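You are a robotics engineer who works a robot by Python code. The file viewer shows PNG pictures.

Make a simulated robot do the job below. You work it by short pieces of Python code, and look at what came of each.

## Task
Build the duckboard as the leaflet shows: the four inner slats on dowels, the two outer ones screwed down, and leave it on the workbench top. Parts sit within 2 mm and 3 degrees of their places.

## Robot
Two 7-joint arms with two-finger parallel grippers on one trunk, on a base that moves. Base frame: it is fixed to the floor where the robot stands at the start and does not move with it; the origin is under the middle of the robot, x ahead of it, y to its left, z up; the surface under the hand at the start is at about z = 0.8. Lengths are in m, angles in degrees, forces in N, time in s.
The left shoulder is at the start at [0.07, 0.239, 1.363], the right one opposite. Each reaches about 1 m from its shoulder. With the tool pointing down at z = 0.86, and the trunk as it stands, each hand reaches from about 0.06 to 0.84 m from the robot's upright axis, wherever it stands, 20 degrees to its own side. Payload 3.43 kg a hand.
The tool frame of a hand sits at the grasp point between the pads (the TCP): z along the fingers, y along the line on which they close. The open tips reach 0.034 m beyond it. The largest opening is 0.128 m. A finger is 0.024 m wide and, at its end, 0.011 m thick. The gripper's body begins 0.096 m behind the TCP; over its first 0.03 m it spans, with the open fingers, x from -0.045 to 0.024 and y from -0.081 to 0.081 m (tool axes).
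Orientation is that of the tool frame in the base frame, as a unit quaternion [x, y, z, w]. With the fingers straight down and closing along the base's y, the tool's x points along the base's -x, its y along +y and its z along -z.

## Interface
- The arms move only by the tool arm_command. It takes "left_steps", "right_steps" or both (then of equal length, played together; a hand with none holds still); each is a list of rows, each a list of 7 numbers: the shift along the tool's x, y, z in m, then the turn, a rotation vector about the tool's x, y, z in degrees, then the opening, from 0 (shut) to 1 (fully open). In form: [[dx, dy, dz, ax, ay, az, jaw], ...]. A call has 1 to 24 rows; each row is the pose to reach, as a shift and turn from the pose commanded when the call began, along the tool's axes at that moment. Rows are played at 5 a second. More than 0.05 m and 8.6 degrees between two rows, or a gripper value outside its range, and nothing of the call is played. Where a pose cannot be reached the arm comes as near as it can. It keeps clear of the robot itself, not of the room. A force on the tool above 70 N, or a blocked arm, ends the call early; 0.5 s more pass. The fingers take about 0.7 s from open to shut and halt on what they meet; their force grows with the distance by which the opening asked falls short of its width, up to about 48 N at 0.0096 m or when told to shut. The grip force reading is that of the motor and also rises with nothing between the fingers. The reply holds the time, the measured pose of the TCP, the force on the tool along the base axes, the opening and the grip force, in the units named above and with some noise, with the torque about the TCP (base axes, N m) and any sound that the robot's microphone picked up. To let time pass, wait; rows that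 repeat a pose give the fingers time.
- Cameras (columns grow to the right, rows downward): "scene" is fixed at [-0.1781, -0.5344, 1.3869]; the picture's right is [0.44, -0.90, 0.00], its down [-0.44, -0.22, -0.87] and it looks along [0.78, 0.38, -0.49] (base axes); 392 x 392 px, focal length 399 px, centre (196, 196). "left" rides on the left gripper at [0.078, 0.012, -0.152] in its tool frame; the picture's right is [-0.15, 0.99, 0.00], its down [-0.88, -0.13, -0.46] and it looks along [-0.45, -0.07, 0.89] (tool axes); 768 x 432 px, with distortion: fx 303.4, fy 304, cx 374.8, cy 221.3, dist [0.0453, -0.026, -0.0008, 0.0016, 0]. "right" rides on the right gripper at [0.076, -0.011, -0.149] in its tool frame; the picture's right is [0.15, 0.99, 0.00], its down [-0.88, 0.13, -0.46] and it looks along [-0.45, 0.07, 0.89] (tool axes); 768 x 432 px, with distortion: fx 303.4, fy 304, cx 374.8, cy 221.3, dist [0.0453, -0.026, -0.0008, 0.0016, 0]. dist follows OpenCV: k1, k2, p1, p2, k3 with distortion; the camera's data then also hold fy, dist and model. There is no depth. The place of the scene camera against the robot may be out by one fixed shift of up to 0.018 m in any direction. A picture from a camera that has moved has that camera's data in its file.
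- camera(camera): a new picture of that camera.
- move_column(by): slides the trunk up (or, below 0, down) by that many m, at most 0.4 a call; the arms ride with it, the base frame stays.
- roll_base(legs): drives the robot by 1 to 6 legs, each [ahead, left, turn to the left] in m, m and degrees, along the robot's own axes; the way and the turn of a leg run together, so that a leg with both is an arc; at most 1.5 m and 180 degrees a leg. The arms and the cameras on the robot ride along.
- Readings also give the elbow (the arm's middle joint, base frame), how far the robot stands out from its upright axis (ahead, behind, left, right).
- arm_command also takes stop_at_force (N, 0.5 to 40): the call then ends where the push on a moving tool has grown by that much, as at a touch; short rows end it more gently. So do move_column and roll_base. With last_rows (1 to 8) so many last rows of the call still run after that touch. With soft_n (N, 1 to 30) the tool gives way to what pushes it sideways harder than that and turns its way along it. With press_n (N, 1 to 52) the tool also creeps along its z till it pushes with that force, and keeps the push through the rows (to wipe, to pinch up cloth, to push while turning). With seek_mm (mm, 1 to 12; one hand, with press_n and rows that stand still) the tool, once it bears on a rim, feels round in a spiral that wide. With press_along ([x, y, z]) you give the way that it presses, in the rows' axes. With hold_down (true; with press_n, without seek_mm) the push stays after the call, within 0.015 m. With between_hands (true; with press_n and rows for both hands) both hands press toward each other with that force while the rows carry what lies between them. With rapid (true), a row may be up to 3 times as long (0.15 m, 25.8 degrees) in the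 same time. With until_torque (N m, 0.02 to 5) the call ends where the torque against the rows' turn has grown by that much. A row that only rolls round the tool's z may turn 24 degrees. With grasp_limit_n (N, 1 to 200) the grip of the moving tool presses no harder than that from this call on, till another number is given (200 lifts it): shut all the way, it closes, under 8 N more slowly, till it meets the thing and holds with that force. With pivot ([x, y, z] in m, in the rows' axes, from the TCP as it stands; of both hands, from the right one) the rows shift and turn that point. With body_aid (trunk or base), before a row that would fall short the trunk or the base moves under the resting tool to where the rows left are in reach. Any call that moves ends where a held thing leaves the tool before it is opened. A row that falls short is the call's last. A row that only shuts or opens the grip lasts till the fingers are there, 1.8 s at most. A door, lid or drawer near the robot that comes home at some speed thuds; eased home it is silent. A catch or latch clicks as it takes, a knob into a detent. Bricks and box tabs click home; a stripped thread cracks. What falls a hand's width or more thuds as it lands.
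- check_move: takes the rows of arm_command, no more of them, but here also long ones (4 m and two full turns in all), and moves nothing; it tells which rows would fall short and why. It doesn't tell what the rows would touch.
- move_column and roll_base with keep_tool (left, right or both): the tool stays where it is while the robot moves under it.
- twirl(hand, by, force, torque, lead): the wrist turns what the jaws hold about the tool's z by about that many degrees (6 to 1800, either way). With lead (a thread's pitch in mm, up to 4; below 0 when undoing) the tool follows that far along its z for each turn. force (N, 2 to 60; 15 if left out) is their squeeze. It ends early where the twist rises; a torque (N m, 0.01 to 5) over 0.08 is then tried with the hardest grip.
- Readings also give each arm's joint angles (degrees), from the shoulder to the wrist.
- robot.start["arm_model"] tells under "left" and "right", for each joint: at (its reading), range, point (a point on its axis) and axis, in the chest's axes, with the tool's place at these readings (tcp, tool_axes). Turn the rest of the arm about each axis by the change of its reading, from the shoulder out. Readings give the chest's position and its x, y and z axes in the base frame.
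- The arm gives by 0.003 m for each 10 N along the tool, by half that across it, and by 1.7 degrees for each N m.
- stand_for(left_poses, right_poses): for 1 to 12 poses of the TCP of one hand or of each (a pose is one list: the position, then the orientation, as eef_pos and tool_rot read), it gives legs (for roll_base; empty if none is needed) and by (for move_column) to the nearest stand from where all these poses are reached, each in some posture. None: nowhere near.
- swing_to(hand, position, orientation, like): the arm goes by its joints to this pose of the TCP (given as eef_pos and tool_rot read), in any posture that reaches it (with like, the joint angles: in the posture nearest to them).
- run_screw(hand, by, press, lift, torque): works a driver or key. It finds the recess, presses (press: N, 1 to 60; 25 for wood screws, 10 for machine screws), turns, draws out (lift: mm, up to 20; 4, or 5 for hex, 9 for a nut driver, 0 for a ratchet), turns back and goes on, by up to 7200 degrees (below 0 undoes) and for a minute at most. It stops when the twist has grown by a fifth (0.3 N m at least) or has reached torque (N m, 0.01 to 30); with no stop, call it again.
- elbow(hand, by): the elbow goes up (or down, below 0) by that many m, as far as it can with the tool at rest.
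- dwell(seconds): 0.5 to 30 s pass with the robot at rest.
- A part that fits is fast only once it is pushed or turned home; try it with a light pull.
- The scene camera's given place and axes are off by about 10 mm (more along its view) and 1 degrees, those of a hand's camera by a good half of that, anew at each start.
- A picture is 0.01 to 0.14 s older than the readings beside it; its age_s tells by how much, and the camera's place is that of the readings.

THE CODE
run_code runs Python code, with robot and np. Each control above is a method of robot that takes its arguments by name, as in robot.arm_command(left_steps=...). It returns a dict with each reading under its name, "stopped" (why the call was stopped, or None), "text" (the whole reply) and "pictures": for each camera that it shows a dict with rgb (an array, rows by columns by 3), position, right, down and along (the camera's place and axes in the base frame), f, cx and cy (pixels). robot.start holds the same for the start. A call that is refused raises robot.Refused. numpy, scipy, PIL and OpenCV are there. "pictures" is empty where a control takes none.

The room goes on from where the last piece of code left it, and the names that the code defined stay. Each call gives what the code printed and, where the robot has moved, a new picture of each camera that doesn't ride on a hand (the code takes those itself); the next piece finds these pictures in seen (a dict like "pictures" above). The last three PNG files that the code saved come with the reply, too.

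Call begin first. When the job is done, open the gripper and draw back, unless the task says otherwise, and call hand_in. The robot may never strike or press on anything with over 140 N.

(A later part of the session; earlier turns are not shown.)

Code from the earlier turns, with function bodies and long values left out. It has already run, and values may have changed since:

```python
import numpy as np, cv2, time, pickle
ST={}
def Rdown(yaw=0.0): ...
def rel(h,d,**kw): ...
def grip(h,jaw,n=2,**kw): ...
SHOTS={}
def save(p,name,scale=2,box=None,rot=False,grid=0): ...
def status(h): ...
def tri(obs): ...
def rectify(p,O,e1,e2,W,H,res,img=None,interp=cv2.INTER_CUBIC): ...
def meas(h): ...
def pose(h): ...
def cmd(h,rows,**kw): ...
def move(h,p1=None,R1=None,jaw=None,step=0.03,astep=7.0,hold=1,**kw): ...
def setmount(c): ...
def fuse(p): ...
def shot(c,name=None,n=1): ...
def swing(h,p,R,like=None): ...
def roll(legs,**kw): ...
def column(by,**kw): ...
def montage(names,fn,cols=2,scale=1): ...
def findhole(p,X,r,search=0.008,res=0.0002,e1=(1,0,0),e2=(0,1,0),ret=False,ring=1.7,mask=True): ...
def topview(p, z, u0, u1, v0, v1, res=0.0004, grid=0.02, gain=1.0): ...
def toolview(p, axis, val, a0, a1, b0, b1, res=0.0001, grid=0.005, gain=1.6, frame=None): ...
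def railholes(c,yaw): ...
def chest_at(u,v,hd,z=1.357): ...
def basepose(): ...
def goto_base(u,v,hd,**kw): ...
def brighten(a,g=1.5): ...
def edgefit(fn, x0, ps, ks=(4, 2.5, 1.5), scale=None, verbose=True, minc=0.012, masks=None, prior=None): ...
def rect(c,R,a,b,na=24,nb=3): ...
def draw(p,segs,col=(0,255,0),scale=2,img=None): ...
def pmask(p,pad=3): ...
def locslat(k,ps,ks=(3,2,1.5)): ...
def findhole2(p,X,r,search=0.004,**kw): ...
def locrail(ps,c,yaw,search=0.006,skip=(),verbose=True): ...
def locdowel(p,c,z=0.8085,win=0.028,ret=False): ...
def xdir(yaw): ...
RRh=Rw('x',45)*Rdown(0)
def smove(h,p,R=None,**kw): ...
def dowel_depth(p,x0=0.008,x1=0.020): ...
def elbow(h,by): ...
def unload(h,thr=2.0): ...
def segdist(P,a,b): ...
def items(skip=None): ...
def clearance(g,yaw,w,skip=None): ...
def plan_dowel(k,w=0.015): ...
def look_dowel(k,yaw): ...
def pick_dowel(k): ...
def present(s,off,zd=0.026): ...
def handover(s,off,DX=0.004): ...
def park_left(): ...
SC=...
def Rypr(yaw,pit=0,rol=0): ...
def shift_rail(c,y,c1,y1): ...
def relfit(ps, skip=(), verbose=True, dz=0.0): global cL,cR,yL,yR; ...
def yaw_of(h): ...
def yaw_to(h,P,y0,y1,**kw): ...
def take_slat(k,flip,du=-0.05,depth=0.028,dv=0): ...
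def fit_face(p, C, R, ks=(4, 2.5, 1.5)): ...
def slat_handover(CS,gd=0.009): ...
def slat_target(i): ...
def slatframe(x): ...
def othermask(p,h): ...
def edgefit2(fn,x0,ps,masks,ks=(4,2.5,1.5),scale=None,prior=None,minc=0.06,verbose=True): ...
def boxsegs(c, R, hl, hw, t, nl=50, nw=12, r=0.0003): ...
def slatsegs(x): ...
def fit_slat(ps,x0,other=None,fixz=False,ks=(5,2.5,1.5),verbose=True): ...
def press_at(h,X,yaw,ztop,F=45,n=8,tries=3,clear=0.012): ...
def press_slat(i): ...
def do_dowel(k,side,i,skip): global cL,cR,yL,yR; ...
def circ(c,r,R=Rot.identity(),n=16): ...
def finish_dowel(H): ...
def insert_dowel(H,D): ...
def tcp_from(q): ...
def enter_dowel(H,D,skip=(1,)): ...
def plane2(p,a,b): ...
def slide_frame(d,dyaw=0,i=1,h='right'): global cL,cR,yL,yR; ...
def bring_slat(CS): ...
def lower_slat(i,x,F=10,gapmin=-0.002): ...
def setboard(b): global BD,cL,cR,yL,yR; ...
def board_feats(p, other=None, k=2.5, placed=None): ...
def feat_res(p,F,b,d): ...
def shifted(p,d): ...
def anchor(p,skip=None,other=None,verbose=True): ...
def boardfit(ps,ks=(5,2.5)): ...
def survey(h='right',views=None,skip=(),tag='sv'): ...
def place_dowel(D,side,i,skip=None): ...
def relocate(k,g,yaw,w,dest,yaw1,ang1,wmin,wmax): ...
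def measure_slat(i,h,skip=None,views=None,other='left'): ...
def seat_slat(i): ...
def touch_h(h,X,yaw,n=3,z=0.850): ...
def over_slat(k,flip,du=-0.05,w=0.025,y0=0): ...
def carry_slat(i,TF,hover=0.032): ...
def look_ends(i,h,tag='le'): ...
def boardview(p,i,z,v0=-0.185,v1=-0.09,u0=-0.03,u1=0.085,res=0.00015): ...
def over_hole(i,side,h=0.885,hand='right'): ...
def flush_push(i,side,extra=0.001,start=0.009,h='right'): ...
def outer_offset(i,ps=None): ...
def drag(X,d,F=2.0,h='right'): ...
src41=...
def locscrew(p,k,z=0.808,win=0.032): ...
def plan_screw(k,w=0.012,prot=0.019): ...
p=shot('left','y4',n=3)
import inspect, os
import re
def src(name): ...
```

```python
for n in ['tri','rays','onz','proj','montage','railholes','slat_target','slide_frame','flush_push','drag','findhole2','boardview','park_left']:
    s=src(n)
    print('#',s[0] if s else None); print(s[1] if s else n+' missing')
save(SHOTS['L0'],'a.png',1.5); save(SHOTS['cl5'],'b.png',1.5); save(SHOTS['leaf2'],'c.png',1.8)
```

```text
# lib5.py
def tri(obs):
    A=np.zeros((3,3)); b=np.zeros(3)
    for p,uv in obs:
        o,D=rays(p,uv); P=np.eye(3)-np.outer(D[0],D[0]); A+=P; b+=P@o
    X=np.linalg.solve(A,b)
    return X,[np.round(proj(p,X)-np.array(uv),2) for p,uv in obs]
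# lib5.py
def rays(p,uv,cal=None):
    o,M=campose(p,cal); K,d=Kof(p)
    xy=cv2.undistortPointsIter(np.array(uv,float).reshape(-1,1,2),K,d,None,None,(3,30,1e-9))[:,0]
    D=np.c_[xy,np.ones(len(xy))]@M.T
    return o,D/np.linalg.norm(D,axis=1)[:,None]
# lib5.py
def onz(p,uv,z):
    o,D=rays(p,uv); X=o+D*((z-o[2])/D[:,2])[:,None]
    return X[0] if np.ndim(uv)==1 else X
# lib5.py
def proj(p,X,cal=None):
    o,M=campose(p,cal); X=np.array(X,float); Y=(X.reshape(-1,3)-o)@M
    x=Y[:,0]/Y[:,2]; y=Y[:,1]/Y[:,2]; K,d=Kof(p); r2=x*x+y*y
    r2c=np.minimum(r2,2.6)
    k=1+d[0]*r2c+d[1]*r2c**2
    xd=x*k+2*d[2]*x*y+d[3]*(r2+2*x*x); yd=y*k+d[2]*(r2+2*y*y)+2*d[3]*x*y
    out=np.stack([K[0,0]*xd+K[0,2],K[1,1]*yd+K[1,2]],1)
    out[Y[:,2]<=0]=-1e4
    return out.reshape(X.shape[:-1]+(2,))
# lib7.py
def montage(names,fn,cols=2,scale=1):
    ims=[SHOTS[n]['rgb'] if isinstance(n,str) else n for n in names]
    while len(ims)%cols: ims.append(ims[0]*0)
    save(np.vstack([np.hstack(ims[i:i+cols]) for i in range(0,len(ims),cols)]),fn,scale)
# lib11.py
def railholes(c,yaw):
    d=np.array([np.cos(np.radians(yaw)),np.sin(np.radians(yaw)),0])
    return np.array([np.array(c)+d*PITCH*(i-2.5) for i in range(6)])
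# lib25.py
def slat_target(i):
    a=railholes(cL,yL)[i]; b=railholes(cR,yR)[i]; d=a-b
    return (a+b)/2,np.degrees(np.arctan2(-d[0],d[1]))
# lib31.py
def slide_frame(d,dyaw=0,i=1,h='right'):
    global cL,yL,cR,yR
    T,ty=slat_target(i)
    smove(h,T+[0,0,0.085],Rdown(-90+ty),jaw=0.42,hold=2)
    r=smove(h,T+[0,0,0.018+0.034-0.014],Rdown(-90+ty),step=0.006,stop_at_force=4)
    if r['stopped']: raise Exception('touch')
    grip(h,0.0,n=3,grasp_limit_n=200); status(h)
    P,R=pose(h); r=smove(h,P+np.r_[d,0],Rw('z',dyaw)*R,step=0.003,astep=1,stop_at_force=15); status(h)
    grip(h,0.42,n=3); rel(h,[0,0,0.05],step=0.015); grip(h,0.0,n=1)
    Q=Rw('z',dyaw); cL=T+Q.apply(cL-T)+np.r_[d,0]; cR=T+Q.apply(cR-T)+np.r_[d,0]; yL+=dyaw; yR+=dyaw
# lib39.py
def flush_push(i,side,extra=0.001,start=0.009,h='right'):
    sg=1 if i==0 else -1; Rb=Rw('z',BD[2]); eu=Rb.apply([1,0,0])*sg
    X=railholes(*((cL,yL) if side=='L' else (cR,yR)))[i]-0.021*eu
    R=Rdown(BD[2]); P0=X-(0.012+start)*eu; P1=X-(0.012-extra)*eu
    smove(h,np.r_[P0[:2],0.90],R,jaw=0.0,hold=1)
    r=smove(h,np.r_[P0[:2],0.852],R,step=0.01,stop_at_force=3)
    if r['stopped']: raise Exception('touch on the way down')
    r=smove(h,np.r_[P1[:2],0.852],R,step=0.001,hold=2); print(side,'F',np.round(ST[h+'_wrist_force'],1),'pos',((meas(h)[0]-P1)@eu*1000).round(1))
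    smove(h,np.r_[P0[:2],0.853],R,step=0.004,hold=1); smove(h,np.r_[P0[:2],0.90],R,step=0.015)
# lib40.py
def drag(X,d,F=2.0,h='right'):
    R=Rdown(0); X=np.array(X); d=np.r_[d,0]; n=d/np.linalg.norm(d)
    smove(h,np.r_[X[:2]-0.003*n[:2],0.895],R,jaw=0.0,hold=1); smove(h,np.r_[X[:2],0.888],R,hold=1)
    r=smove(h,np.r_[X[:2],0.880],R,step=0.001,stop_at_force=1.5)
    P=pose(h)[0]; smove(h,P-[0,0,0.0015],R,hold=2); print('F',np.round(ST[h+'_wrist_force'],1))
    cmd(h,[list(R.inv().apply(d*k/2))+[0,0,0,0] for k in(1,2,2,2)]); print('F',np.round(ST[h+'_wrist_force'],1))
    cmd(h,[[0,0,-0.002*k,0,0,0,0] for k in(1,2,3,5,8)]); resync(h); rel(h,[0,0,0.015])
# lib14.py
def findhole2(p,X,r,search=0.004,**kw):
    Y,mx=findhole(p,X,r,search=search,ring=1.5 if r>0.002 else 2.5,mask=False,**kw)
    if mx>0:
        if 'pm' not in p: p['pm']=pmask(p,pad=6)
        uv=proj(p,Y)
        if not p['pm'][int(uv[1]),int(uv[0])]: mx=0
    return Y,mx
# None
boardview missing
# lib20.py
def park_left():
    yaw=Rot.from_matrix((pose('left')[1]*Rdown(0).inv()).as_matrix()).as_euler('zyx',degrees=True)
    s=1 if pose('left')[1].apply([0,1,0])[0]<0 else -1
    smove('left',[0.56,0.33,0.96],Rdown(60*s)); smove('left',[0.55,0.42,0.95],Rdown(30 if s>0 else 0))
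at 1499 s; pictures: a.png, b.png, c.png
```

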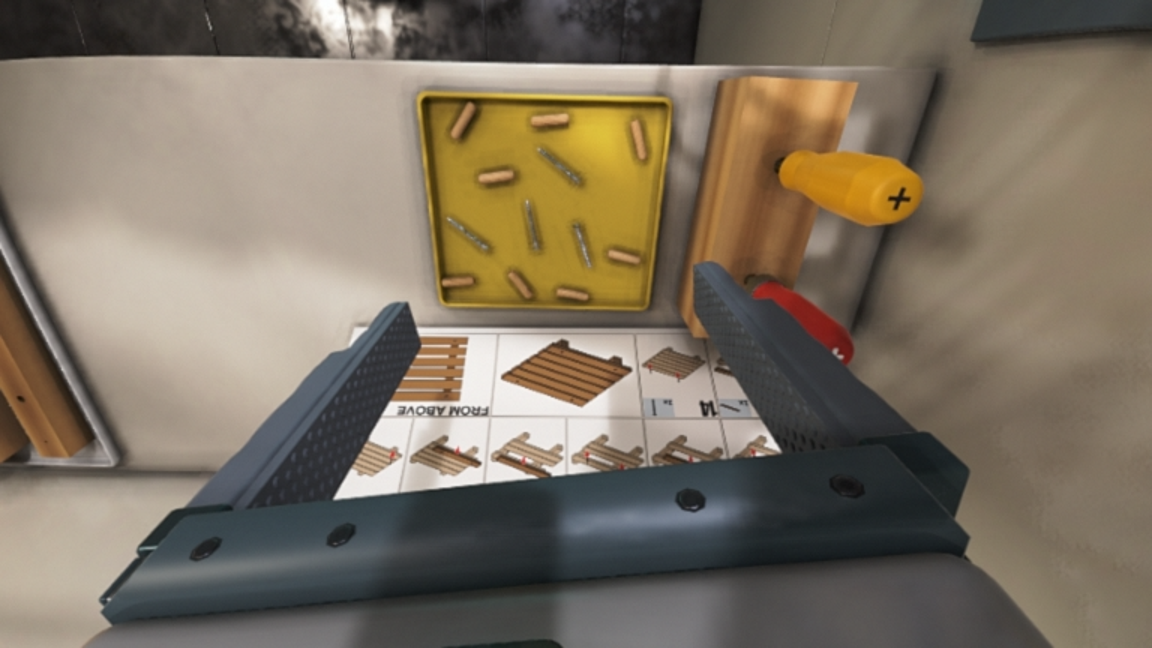

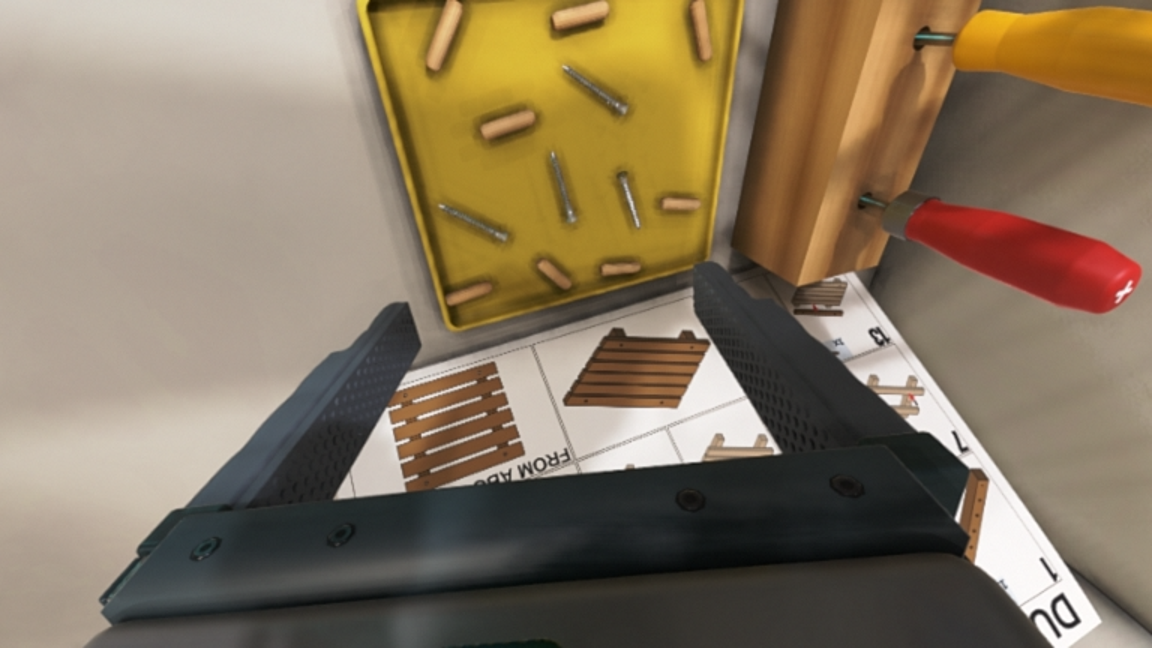

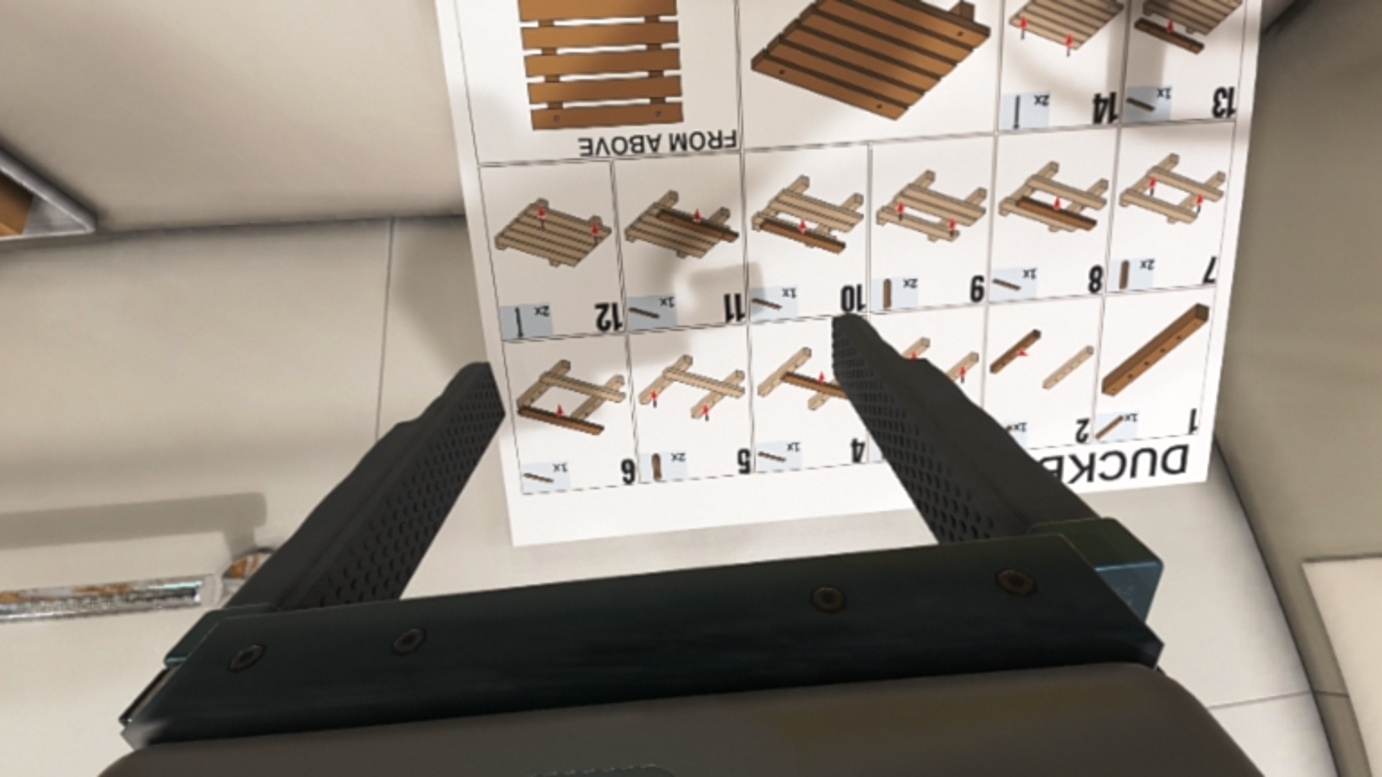

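```python
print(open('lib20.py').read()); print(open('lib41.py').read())
for n in ['ik','check','mkrows','_after','rectify']:
    s=src(n); print(s[1] if s else n)
status('left'); status('right')
```

```text
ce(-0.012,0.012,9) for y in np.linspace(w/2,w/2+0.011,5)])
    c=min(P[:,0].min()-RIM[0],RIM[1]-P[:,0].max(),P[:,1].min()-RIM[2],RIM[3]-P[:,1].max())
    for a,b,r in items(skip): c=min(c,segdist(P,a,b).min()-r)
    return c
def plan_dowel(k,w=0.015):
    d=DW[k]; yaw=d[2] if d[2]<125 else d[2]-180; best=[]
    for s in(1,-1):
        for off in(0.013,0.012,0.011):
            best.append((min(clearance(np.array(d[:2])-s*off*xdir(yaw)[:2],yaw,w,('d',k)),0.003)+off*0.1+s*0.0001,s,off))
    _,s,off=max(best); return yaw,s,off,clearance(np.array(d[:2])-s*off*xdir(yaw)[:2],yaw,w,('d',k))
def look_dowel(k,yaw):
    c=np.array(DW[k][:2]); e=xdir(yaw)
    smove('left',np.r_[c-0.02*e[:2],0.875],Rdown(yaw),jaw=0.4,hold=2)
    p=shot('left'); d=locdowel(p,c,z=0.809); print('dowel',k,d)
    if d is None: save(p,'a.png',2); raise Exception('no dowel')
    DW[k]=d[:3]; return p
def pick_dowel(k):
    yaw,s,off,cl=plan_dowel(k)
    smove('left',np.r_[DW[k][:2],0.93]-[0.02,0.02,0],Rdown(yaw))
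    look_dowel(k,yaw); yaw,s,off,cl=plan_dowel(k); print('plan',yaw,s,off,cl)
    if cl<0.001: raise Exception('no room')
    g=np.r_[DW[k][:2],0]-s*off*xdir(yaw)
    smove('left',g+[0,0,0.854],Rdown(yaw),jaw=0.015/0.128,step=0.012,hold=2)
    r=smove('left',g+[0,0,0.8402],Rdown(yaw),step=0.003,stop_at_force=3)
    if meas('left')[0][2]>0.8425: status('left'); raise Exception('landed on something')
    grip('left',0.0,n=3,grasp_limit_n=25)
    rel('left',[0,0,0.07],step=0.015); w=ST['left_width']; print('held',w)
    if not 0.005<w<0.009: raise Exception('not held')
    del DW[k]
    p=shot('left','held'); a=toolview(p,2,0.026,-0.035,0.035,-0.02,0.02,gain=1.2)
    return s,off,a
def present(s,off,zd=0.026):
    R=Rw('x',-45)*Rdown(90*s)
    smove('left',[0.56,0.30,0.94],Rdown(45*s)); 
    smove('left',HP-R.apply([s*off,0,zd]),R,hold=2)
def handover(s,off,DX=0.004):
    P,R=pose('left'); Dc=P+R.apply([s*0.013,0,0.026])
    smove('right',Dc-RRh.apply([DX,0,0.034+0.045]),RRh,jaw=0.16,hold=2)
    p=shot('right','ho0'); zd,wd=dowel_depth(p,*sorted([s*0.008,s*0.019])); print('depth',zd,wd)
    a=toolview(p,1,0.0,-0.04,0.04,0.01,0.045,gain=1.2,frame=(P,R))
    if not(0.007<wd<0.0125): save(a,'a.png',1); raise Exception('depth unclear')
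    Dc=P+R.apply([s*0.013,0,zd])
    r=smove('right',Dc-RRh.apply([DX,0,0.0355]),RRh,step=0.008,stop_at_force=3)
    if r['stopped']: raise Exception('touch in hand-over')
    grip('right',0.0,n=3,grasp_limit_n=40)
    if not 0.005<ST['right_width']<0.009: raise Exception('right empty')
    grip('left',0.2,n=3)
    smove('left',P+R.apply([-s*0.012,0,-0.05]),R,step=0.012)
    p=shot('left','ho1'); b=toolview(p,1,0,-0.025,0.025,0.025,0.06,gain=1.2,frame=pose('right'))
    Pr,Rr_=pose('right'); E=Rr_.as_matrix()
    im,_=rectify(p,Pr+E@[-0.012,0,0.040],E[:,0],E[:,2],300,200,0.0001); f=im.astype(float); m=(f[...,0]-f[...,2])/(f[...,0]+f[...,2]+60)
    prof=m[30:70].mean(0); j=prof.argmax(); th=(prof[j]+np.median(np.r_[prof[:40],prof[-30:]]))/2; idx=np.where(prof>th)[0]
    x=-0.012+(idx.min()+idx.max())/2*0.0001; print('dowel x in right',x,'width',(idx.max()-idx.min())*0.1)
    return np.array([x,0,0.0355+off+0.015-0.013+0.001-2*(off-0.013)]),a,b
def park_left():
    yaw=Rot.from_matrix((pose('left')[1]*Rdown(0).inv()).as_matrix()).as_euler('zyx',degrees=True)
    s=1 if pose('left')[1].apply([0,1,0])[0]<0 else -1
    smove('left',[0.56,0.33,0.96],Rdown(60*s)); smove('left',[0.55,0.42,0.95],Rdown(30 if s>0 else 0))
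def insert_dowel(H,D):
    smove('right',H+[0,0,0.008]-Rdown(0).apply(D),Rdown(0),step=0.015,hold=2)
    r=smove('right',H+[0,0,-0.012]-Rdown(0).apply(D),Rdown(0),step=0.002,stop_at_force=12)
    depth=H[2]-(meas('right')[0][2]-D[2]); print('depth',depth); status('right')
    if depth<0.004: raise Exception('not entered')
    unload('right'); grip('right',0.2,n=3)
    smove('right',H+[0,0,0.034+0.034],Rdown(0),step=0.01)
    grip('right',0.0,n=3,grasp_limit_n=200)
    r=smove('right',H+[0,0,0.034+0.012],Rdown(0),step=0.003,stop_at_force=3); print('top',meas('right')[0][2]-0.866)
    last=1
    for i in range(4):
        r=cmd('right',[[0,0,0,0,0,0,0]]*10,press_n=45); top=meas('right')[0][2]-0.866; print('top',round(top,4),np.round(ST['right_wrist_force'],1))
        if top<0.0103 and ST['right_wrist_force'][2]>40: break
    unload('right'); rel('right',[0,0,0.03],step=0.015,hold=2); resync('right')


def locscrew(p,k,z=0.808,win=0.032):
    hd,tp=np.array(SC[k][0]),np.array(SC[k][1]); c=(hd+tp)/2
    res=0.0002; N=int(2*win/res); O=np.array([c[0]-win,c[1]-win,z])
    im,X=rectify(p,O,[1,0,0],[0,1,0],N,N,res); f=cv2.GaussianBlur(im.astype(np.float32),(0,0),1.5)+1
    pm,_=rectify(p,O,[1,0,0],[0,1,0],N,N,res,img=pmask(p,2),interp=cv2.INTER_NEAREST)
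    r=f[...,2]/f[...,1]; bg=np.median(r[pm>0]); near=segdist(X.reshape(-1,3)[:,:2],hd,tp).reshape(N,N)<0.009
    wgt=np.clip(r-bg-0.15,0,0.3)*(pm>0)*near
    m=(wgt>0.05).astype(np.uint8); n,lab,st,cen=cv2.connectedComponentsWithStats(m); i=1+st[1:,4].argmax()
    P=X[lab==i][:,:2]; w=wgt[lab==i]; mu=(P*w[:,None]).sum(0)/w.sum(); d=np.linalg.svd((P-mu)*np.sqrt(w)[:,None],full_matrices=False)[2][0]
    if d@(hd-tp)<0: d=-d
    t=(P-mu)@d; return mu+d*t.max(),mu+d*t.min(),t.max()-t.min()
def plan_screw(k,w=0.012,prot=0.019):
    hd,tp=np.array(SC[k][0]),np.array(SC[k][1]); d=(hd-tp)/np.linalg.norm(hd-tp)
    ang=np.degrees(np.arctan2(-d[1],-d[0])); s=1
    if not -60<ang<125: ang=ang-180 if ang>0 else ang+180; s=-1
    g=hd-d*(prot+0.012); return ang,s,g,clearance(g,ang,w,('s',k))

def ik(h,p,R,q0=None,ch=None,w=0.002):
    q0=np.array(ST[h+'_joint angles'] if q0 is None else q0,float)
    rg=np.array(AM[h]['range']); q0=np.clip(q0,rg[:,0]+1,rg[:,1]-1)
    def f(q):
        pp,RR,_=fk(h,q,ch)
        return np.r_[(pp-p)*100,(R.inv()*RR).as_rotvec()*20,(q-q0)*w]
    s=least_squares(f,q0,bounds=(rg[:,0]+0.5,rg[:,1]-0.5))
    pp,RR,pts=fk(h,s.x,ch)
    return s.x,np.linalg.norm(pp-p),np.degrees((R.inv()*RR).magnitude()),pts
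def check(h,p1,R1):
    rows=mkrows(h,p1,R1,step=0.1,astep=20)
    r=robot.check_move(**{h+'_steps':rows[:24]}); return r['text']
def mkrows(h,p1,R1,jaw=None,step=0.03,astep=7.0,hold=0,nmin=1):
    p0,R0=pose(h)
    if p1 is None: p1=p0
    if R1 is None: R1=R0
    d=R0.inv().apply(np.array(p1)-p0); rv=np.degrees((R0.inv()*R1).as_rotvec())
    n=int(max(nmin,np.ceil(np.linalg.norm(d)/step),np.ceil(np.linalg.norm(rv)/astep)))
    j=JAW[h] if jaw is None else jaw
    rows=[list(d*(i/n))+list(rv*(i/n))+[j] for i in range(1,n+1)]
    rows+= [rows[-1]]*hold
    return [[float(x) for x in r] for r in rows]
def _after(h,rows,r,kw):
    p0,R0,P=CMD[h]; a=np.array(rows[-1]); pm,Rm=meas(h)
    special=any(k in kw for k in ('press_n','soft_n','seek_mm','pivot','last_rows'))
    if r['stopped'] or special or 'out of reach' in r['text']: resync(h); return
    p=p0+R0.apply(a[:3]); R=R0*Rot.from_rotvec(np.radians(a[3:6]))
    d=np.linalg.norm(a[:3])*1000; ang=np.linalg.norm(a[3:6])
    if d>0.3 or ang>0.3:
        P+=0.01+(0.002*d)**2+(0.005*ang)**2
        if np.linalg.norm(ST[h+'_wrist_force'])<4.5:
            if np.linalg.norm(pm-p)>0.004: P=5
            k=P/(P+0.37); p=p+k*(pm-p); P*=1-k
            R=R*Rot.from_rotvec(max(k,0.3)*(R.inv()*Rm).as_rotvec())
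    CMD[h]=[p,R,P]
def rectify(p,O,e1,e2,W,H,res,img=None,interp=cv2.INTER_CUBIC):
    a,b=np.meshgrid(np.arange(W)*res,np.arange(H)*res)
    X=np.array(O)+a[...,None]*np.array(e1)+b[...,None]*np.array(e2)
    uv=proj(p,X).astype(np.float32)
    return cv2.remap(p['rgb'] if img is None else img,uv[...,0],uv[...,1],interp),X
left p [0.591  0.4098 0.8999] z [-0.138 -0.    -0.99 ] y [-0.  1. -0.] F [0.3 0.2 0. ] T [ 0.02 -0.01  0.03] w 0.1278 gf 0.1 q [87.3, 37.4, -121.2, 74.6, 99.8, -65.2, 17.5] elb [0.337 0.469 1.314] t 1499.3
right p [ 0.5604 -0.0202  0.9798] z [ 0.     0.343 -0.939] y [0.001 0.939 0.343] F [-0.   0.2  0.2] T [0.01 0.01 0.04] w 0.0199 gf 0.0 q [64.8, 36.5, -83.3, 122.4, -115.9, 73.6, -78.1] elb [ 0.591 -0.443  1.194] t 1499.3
at 1499 s; pictures: none, as the robot has not moved
```

```python
print(tri([(SHOTS['L0'],(838/1.5,354/1.5)),(SHOTS['cl5'],(1124/1.5,291/1.5))]))
print(tri([(SHOTS['L0'],(779/1.5,164/1.5)),(SHOTS['cl5'],(918/1.5,39/1.5))]))
print(tri([(SHOTS['L0'],(750/1.5,280/1.5)),(SHOTS['cl5'],(864/1.5,201/1.5))]))
montage(['cl0','cl1','cl2','cl3','cl4','cl6'],'a.png',2,1)
```

```text
(array([0.6081, 0.5998, 0.9946]), [array([-0.34,  0.71]), array([ 0.38, -0.98])])
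(array([0.5255, 0.602 , 0.8675]), [array([-0.04,  0.14]), array([ 0.06, -0.21])])
(array([0.6115, 0.5995, 0.8685]), [array([ 0.09, -0.24]), array([-0.09,  0.32])])
at 1499 s; pictures: a.png
```

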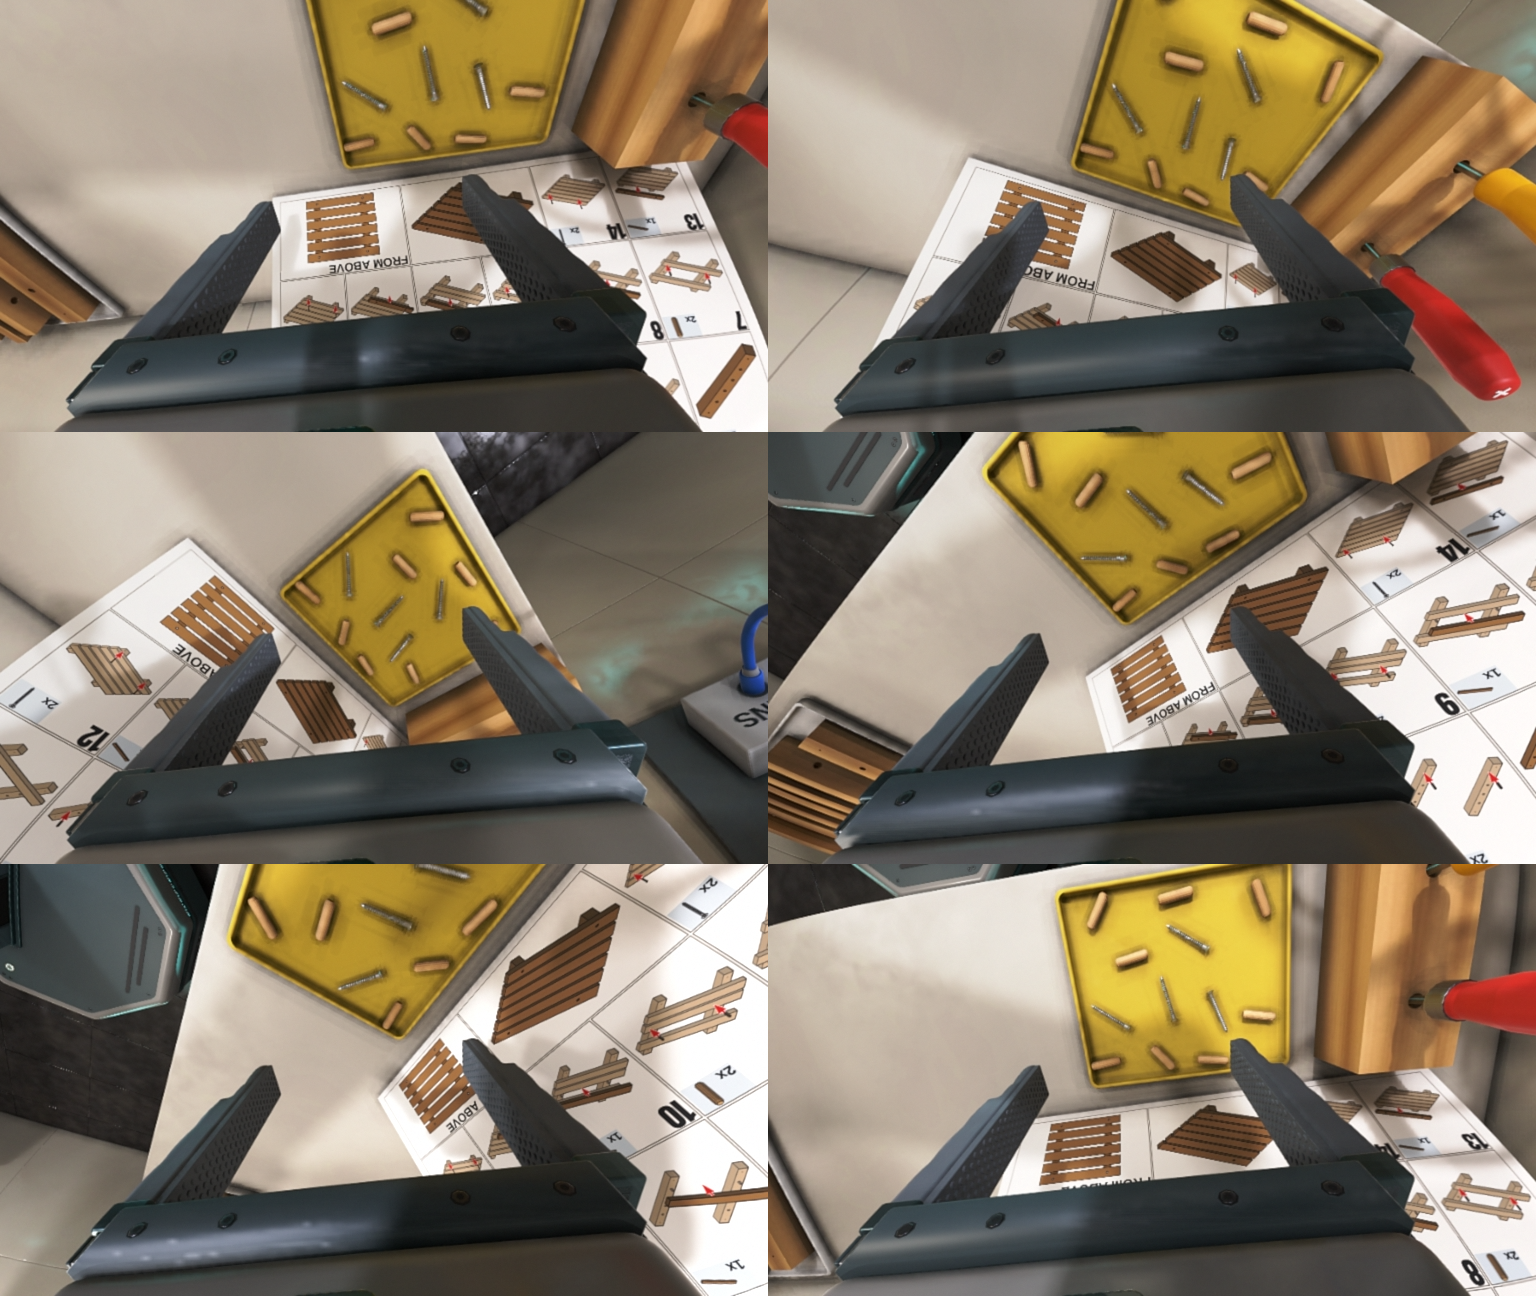

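```python
code='''
def look_screw(k):
    yaw,s,g,cl=plan_screw(k); c=(np.array(SC[k][0])+np.array(SC[k][1]))/2; e=xdir(yaw)
    smove('left',np.r_[c-0.02*e[:2],0.90],Rdown(yaw),jaw=0.5)
    smove('left',np.r_[c-0.02*e[:2],0.868],Rdown(yaw),jaw=0.5,hold=2)
    p=shot('left','scr',n=2); a,b,L=locscrew(p,k); print('screw',k,a,b,L)
    return p,a,b
'''
open('lib42.py','w').write(code); exec(code)
p,a,b=look_screw(2)
c=(a+b)/2
save(topview(p,0.808,c[0]-0.035,c[0]+0.035,c[1]-0.035,c[1]+0.035,0.0001,0.005),'a.png',1); save(p,'b.png',1.5)
```

```text
screw 2 [0.6075 0.4268] [0.5623 0.4178] 0.04608728422405402
at 1502 s; pictures: scene, a.png, b.png
```

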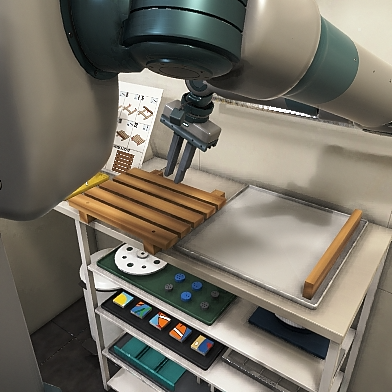

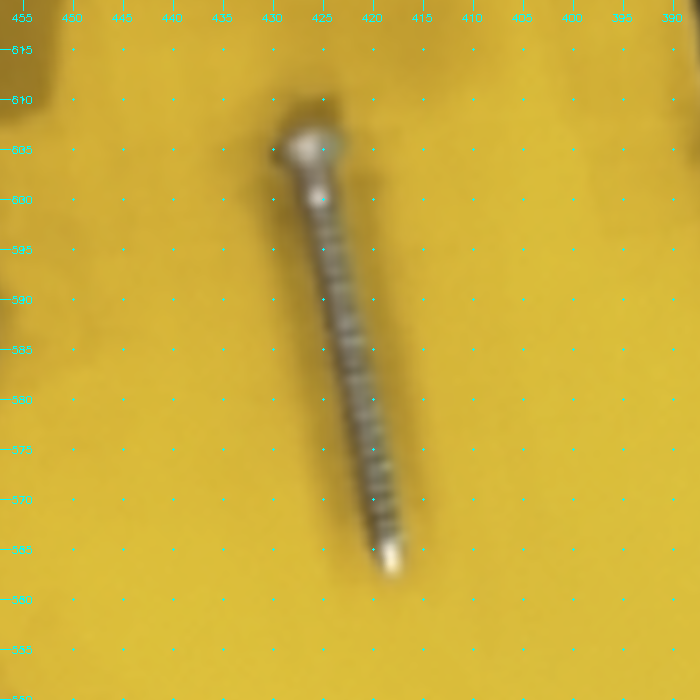

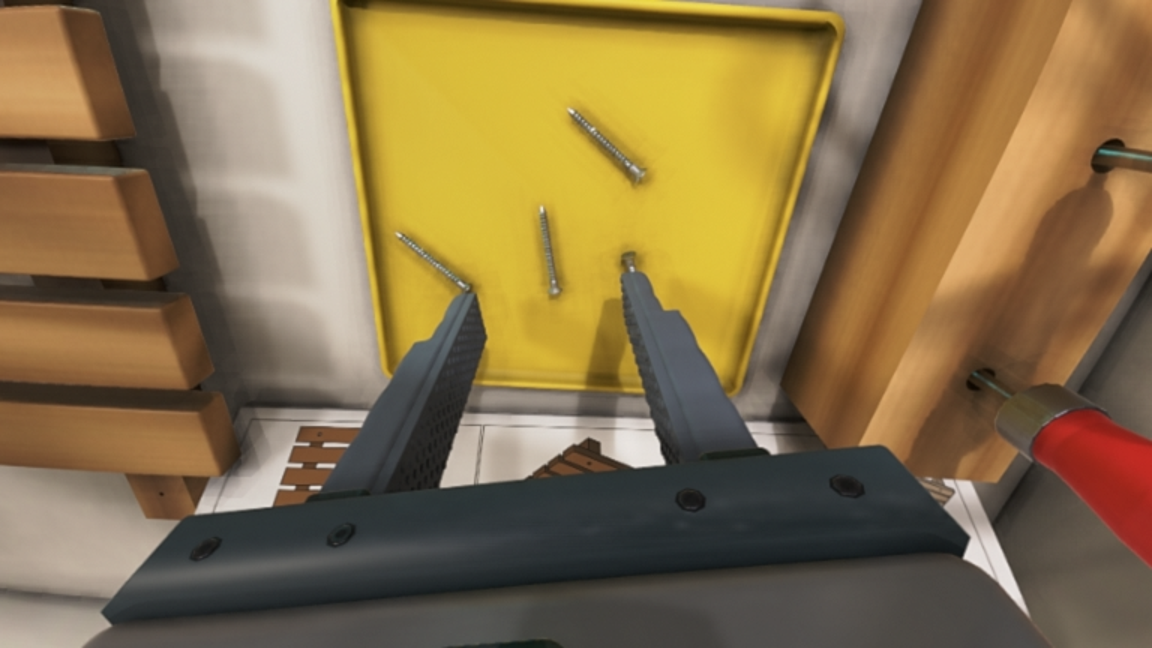

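```python
code='''
def pick_screw(k,prot=0.020,w=0.012):
    yaw,s,g,cl=plan_screw(k,w,prot); print('plan',yaw,s,g,cl)
    if cl<0.001: raise Exception('no room')
    smove('left',np.r_[g,0.852],Rdown(yaw),jaw=w/0.128,step=0.012,hold=3)
    smove('left',np.r_[g,0.8435],Rdown(yaw),step=0.003,hold=1,stop_at_force=2)
    r=smove('left',np.r_[g,0.837],Rdown(yaw),step=0.0007,hold=1,stop_at_force=1.5); status('left')
    if meas('left')[0][2]>0.8415: raise Exception('landed on something')
    grip('left',0.0,n=3,grasp_limit_n=25); status('left')
    rel('left',[0,0,0.006],step=0.002); rel('left',[0,0,0.035],step=0.01); wd=ST['left_width']; print('held',wd)
    p=shot('left','held',n=2); a=toolview(p,2,0.031,-0.04,0.04,-0.02,0.02,gain=1.2)
    return s,p,a
'''
open('lib42.py','a').write(code); exec(code)
SC[2]=[tuple(a),tuple(b)]
s,p,a=pick_screw(2)
save(a,'a.png',1); save(p,'b.png',1.5)
```

```text
plan 11.31991516786644 -1 [0.5761 0.4205] 0.01713175806142457
STOPPED left stopped in row 8 (left hand): the force on the tool changed by as much as was asked; the commanded pose now lies on the row's line, as far along as the tool got
left p [0.5766 0.4217 0.8402] z [-0.     0.002 -1.   ] y [-0.196  0.981  0.002] F [-0.7  0.4  0.7] T [-0.02 -0.03  0.02] w 0.0121 gf 0.0 q [81.2, 41.0, -121.2, 77.5, 91.0, -52.3, 32.4] elb [0.311 0.484 1.282] t 1506.2
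left p [0.5766 0.4217 0.8402] z [-0.     0.002 -1.   ] y [-0.196  0.981  0.002] F [-0.2 -0.1  0.7] T [ 0.01 -0.03  0.02] w 0.0028 gf 22.2 q [81.1, 40.9, -121.1, 77.2, 91.3, -52.5, 32.1] elb [0.311 0.484 1.281] t 1507.6
held 0.0028
at 1511 s; pictures: scene, a.png, b.png
```

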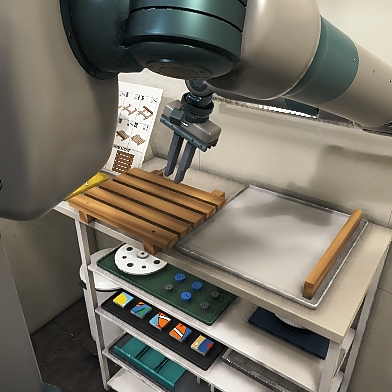

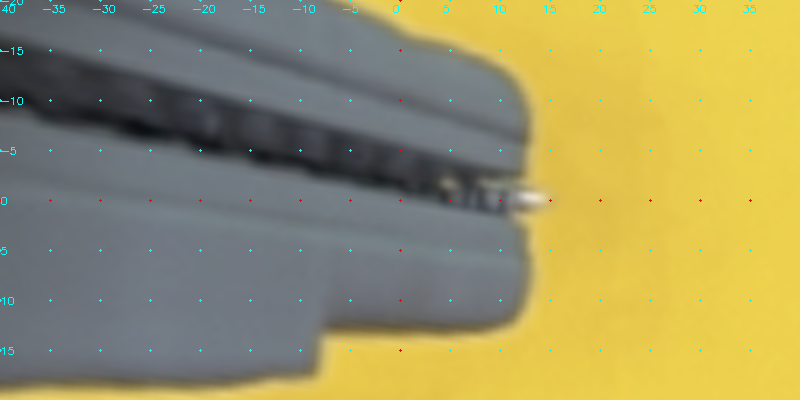

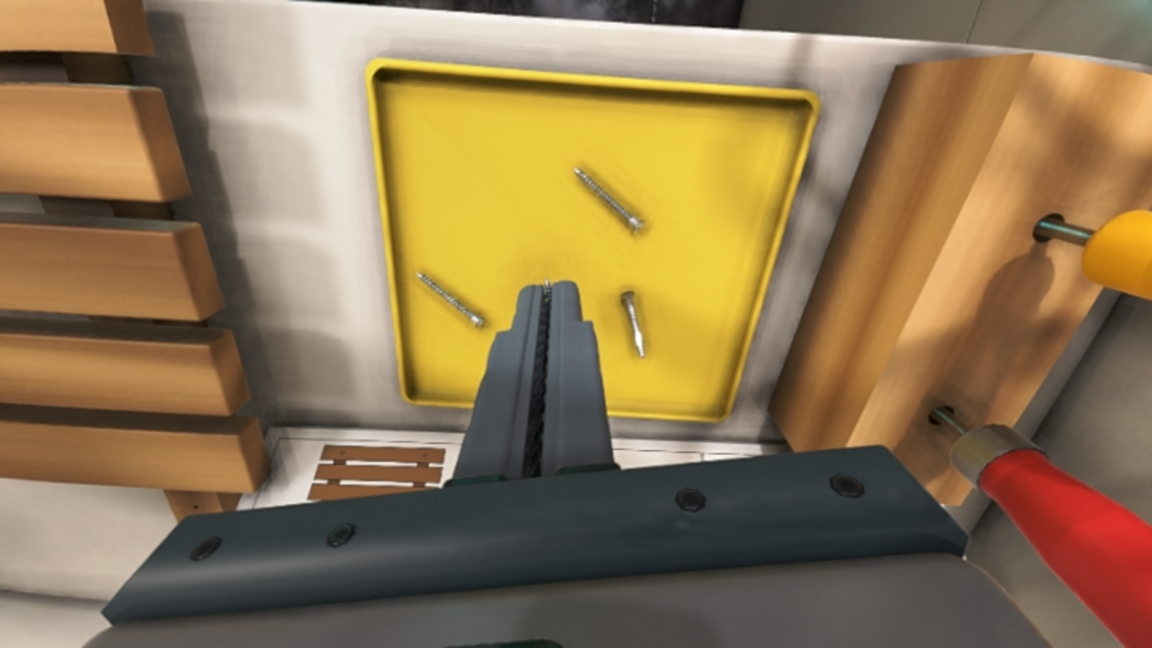

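```python
smove('right',[0.56,-0.02,0.99],RRh,jaw=0.16)
present(s,0.016,zd=0.031)
P,R=pose('left'); Dc=P+R.apply([s*0.030,0,0.031])
smove('right',Dc-RRh.apply([0.0,0,0.034+0.02]),RRh,jaw=0.3,hold=2)
p=shot('right','ho0',n=2)
a=toolview(p,1,0.0,-0.045,0.035,0.01,0.05,gain=1.2,frame=(P,R))
save(a,'a.png',1.5); save(p,'b.png',1.5); status('left'); status('right')
```

```text
left p [0.5698 0.1624 0.9309] z [ 0.005 -0.708 -0.706] y [1.    0.003 0.004] F [ 0.5 -0.3 -0.4] T [0.   0.   0.02] w 0.0028 gf 21.7 q [68.1, 42.0, -96.5, 89.8, 121.0, -50.5, -80.7] elb [0.292 0.481 1.23 ] t 1518.6
right p [0.57   0.0806 0.9685] z [ 0.001  0.709 -0.705] y [0.    0.705 0.709] F [ 1.2 -0.7 -0.6] T [0.01 0.04 0.04] w 0.038 gf 0.1 q [52.4, 33.0, -77.7, 113.7, -125.7, 48.2, -85.4] elb [ 0.559 -0.429  1.137] t 1518.6
at 1519 s; pictures: scene, a.png, b.png
```

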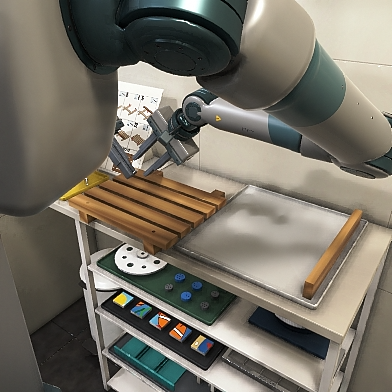

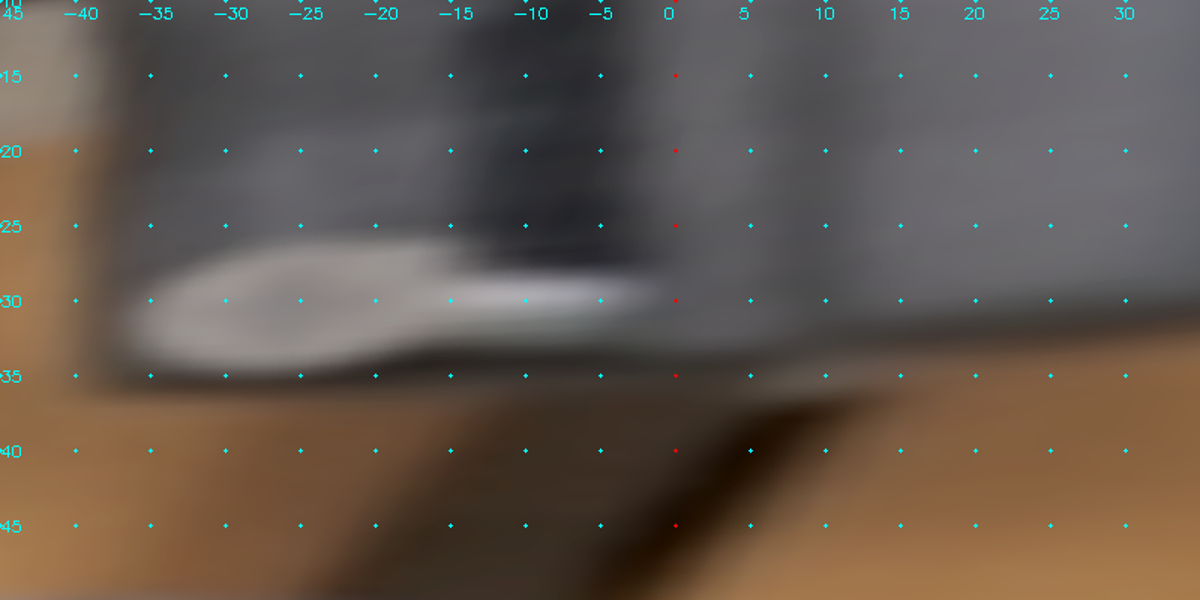

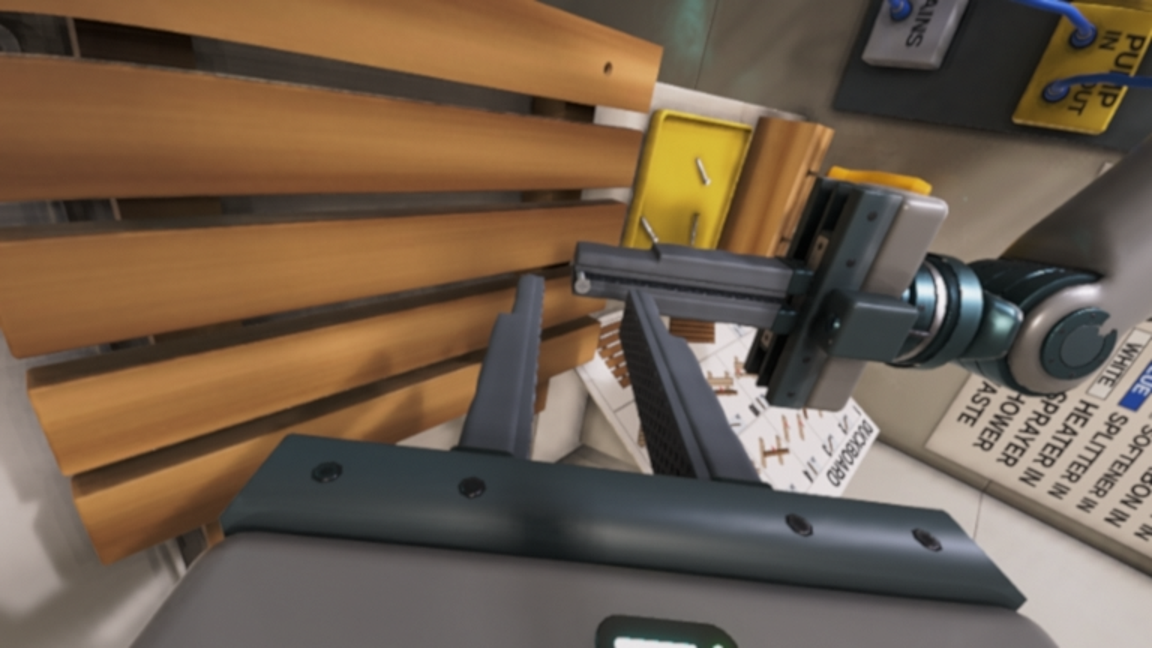

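```python
DXS=0.004
Dc=P+R.apply([s*0.015,0,0.0303])
smove('right',Dc-RRh.apply([DXS,0,0.034+0.02]),RRh,jaw=0.16,hold=2)
r=smove('right',Dc-RRh.apply([DXS,0,0.034]),RRh,step=0.005,stop_at_force=2.5,hold=2)
status('right')
p=shot('right','ho0',n=2); save(p,'a.png',5,box=(300,150,480,260))
if not r['stopped']:
    grip('right',0.0,n=4,grasp_limit_n=15); status('right'); status('left')
    p=shot('right','ho0b',n=2); save(p,'b.png',5,box=(300,150,480,260))
```

```text
right p [0.5737 0.1063 0.9446] z [ 0.     0.707 -0.707] y [0.    0.707 0.707] F [ 0.5 -0.4 -0.1] T [-0.02 -0.02  0.03] w 0.0202 gf 0.1 q [51.5, 28.8, -78.7, 108.3, -126.9, 47.2, -86.5] elb [ 0.557 -0.4    1.119] t 1521.9
right p [0.5737 0.1063 0.9446] z [ 0.     0.707 -0.707] y [0.    0.707 0.707] F [-0.8  0.2  0.2] T [0.05 0.06 0.02] w 0.0063 gf 37.8 q [51.6, 28.8, -78.7, 108.3, -126.6, 47.2, -86.6] elb [ 0.555 -0.399  1.123] t 1524.1
left p [0.5698 0.1624 0.9309] z [ 0.005 -0.708 -0.706] y [1.    0.003 0.004] F [ 0.6  0.7 -0.6] T [-0.03 -0.    0.  ] w 0.0028 gf 21.7 q [68.0, 42.0, -96.5, 89.8, 121.1, -50.4, -80.8] elb [0.292 0.481 1.23 ] t 1524.1
at 1525 s; pictures: scene, a.png, b.png
```

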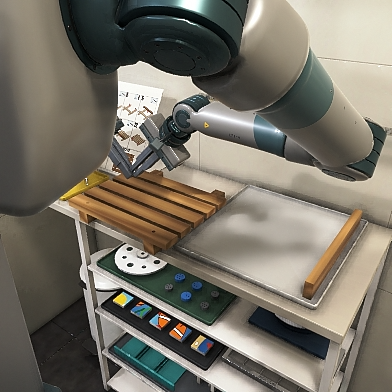

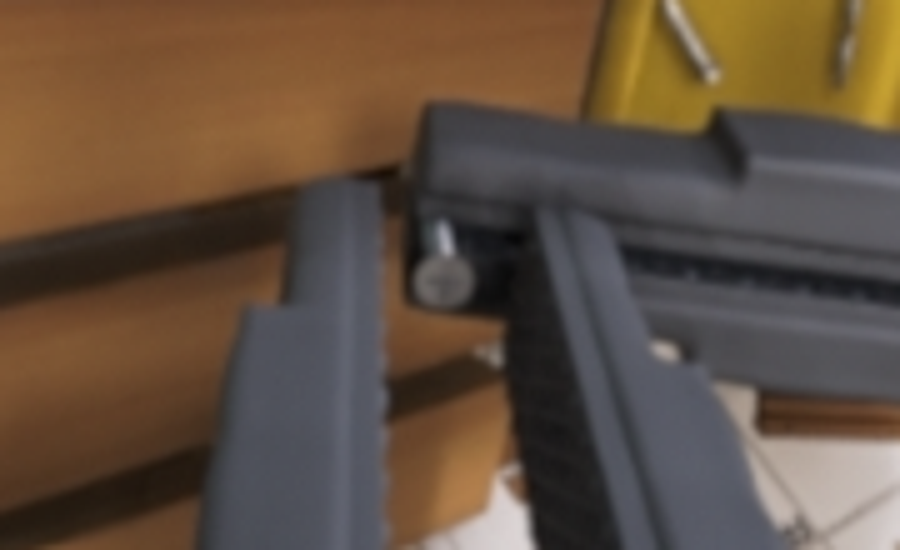

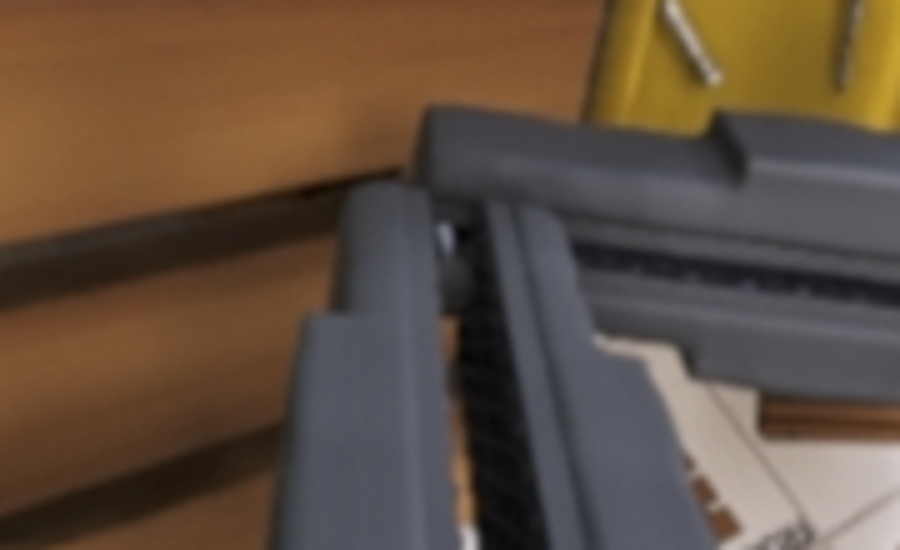

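```python
grip('left',0.14,n=4); status('right')
p=shot('right','ho1r'); save(p,'c.png',5,box=(300,150,480,260))
smove('left',P+R.apply([-s*0.0,0,-0.035]),R,step=0.008,jaw=0.14); grip('left',0.6,n=3)
p=shot('left','ho1',n=2); b=toolview(p,1,0,-0.025,0.025,0.015,0.075,gain=1.2,frame=pose('right'))
pr=shot('right','ho1r',n=2); a=toolview(pr,0,DXS,-0.025,0.025,0.015,0.075,gain=1.2)
save(np.hstack([a,b]),'a.png',1.5); save(p,'b.png',1.5); status('right')
```

```text
right p [0.5737 0.1063 0.9446] z [ 0.     0.707 -0.707] y [0.    0.707 0.707] F [-0.6  0.  -0.8] T [0.01 0.01 0.03] w 0.0063 gf 38.2 q [51.6, 28.8, -78.7, 108.3, -126.6, 47.4, -86.5] elb [ 0.558 -0.4    1.122] t 1525.8
right p [0.5737 0.1063 0.9446] z [ 0.     0.707 -0.707] y [0.    0.707 0.707] F [ 1.  -0.1  0.1] T [-0.01 -0.01  0.02] w 0.0063 gf 38.0 q [51.6, 28.8, -78.7, 108.3, -126.6, 47.4, -86.5] elb [ 0.558 -0.4    1.122] t 1530.0
at 1530 s; pictures: scene, c.png, a.png, b.png
```

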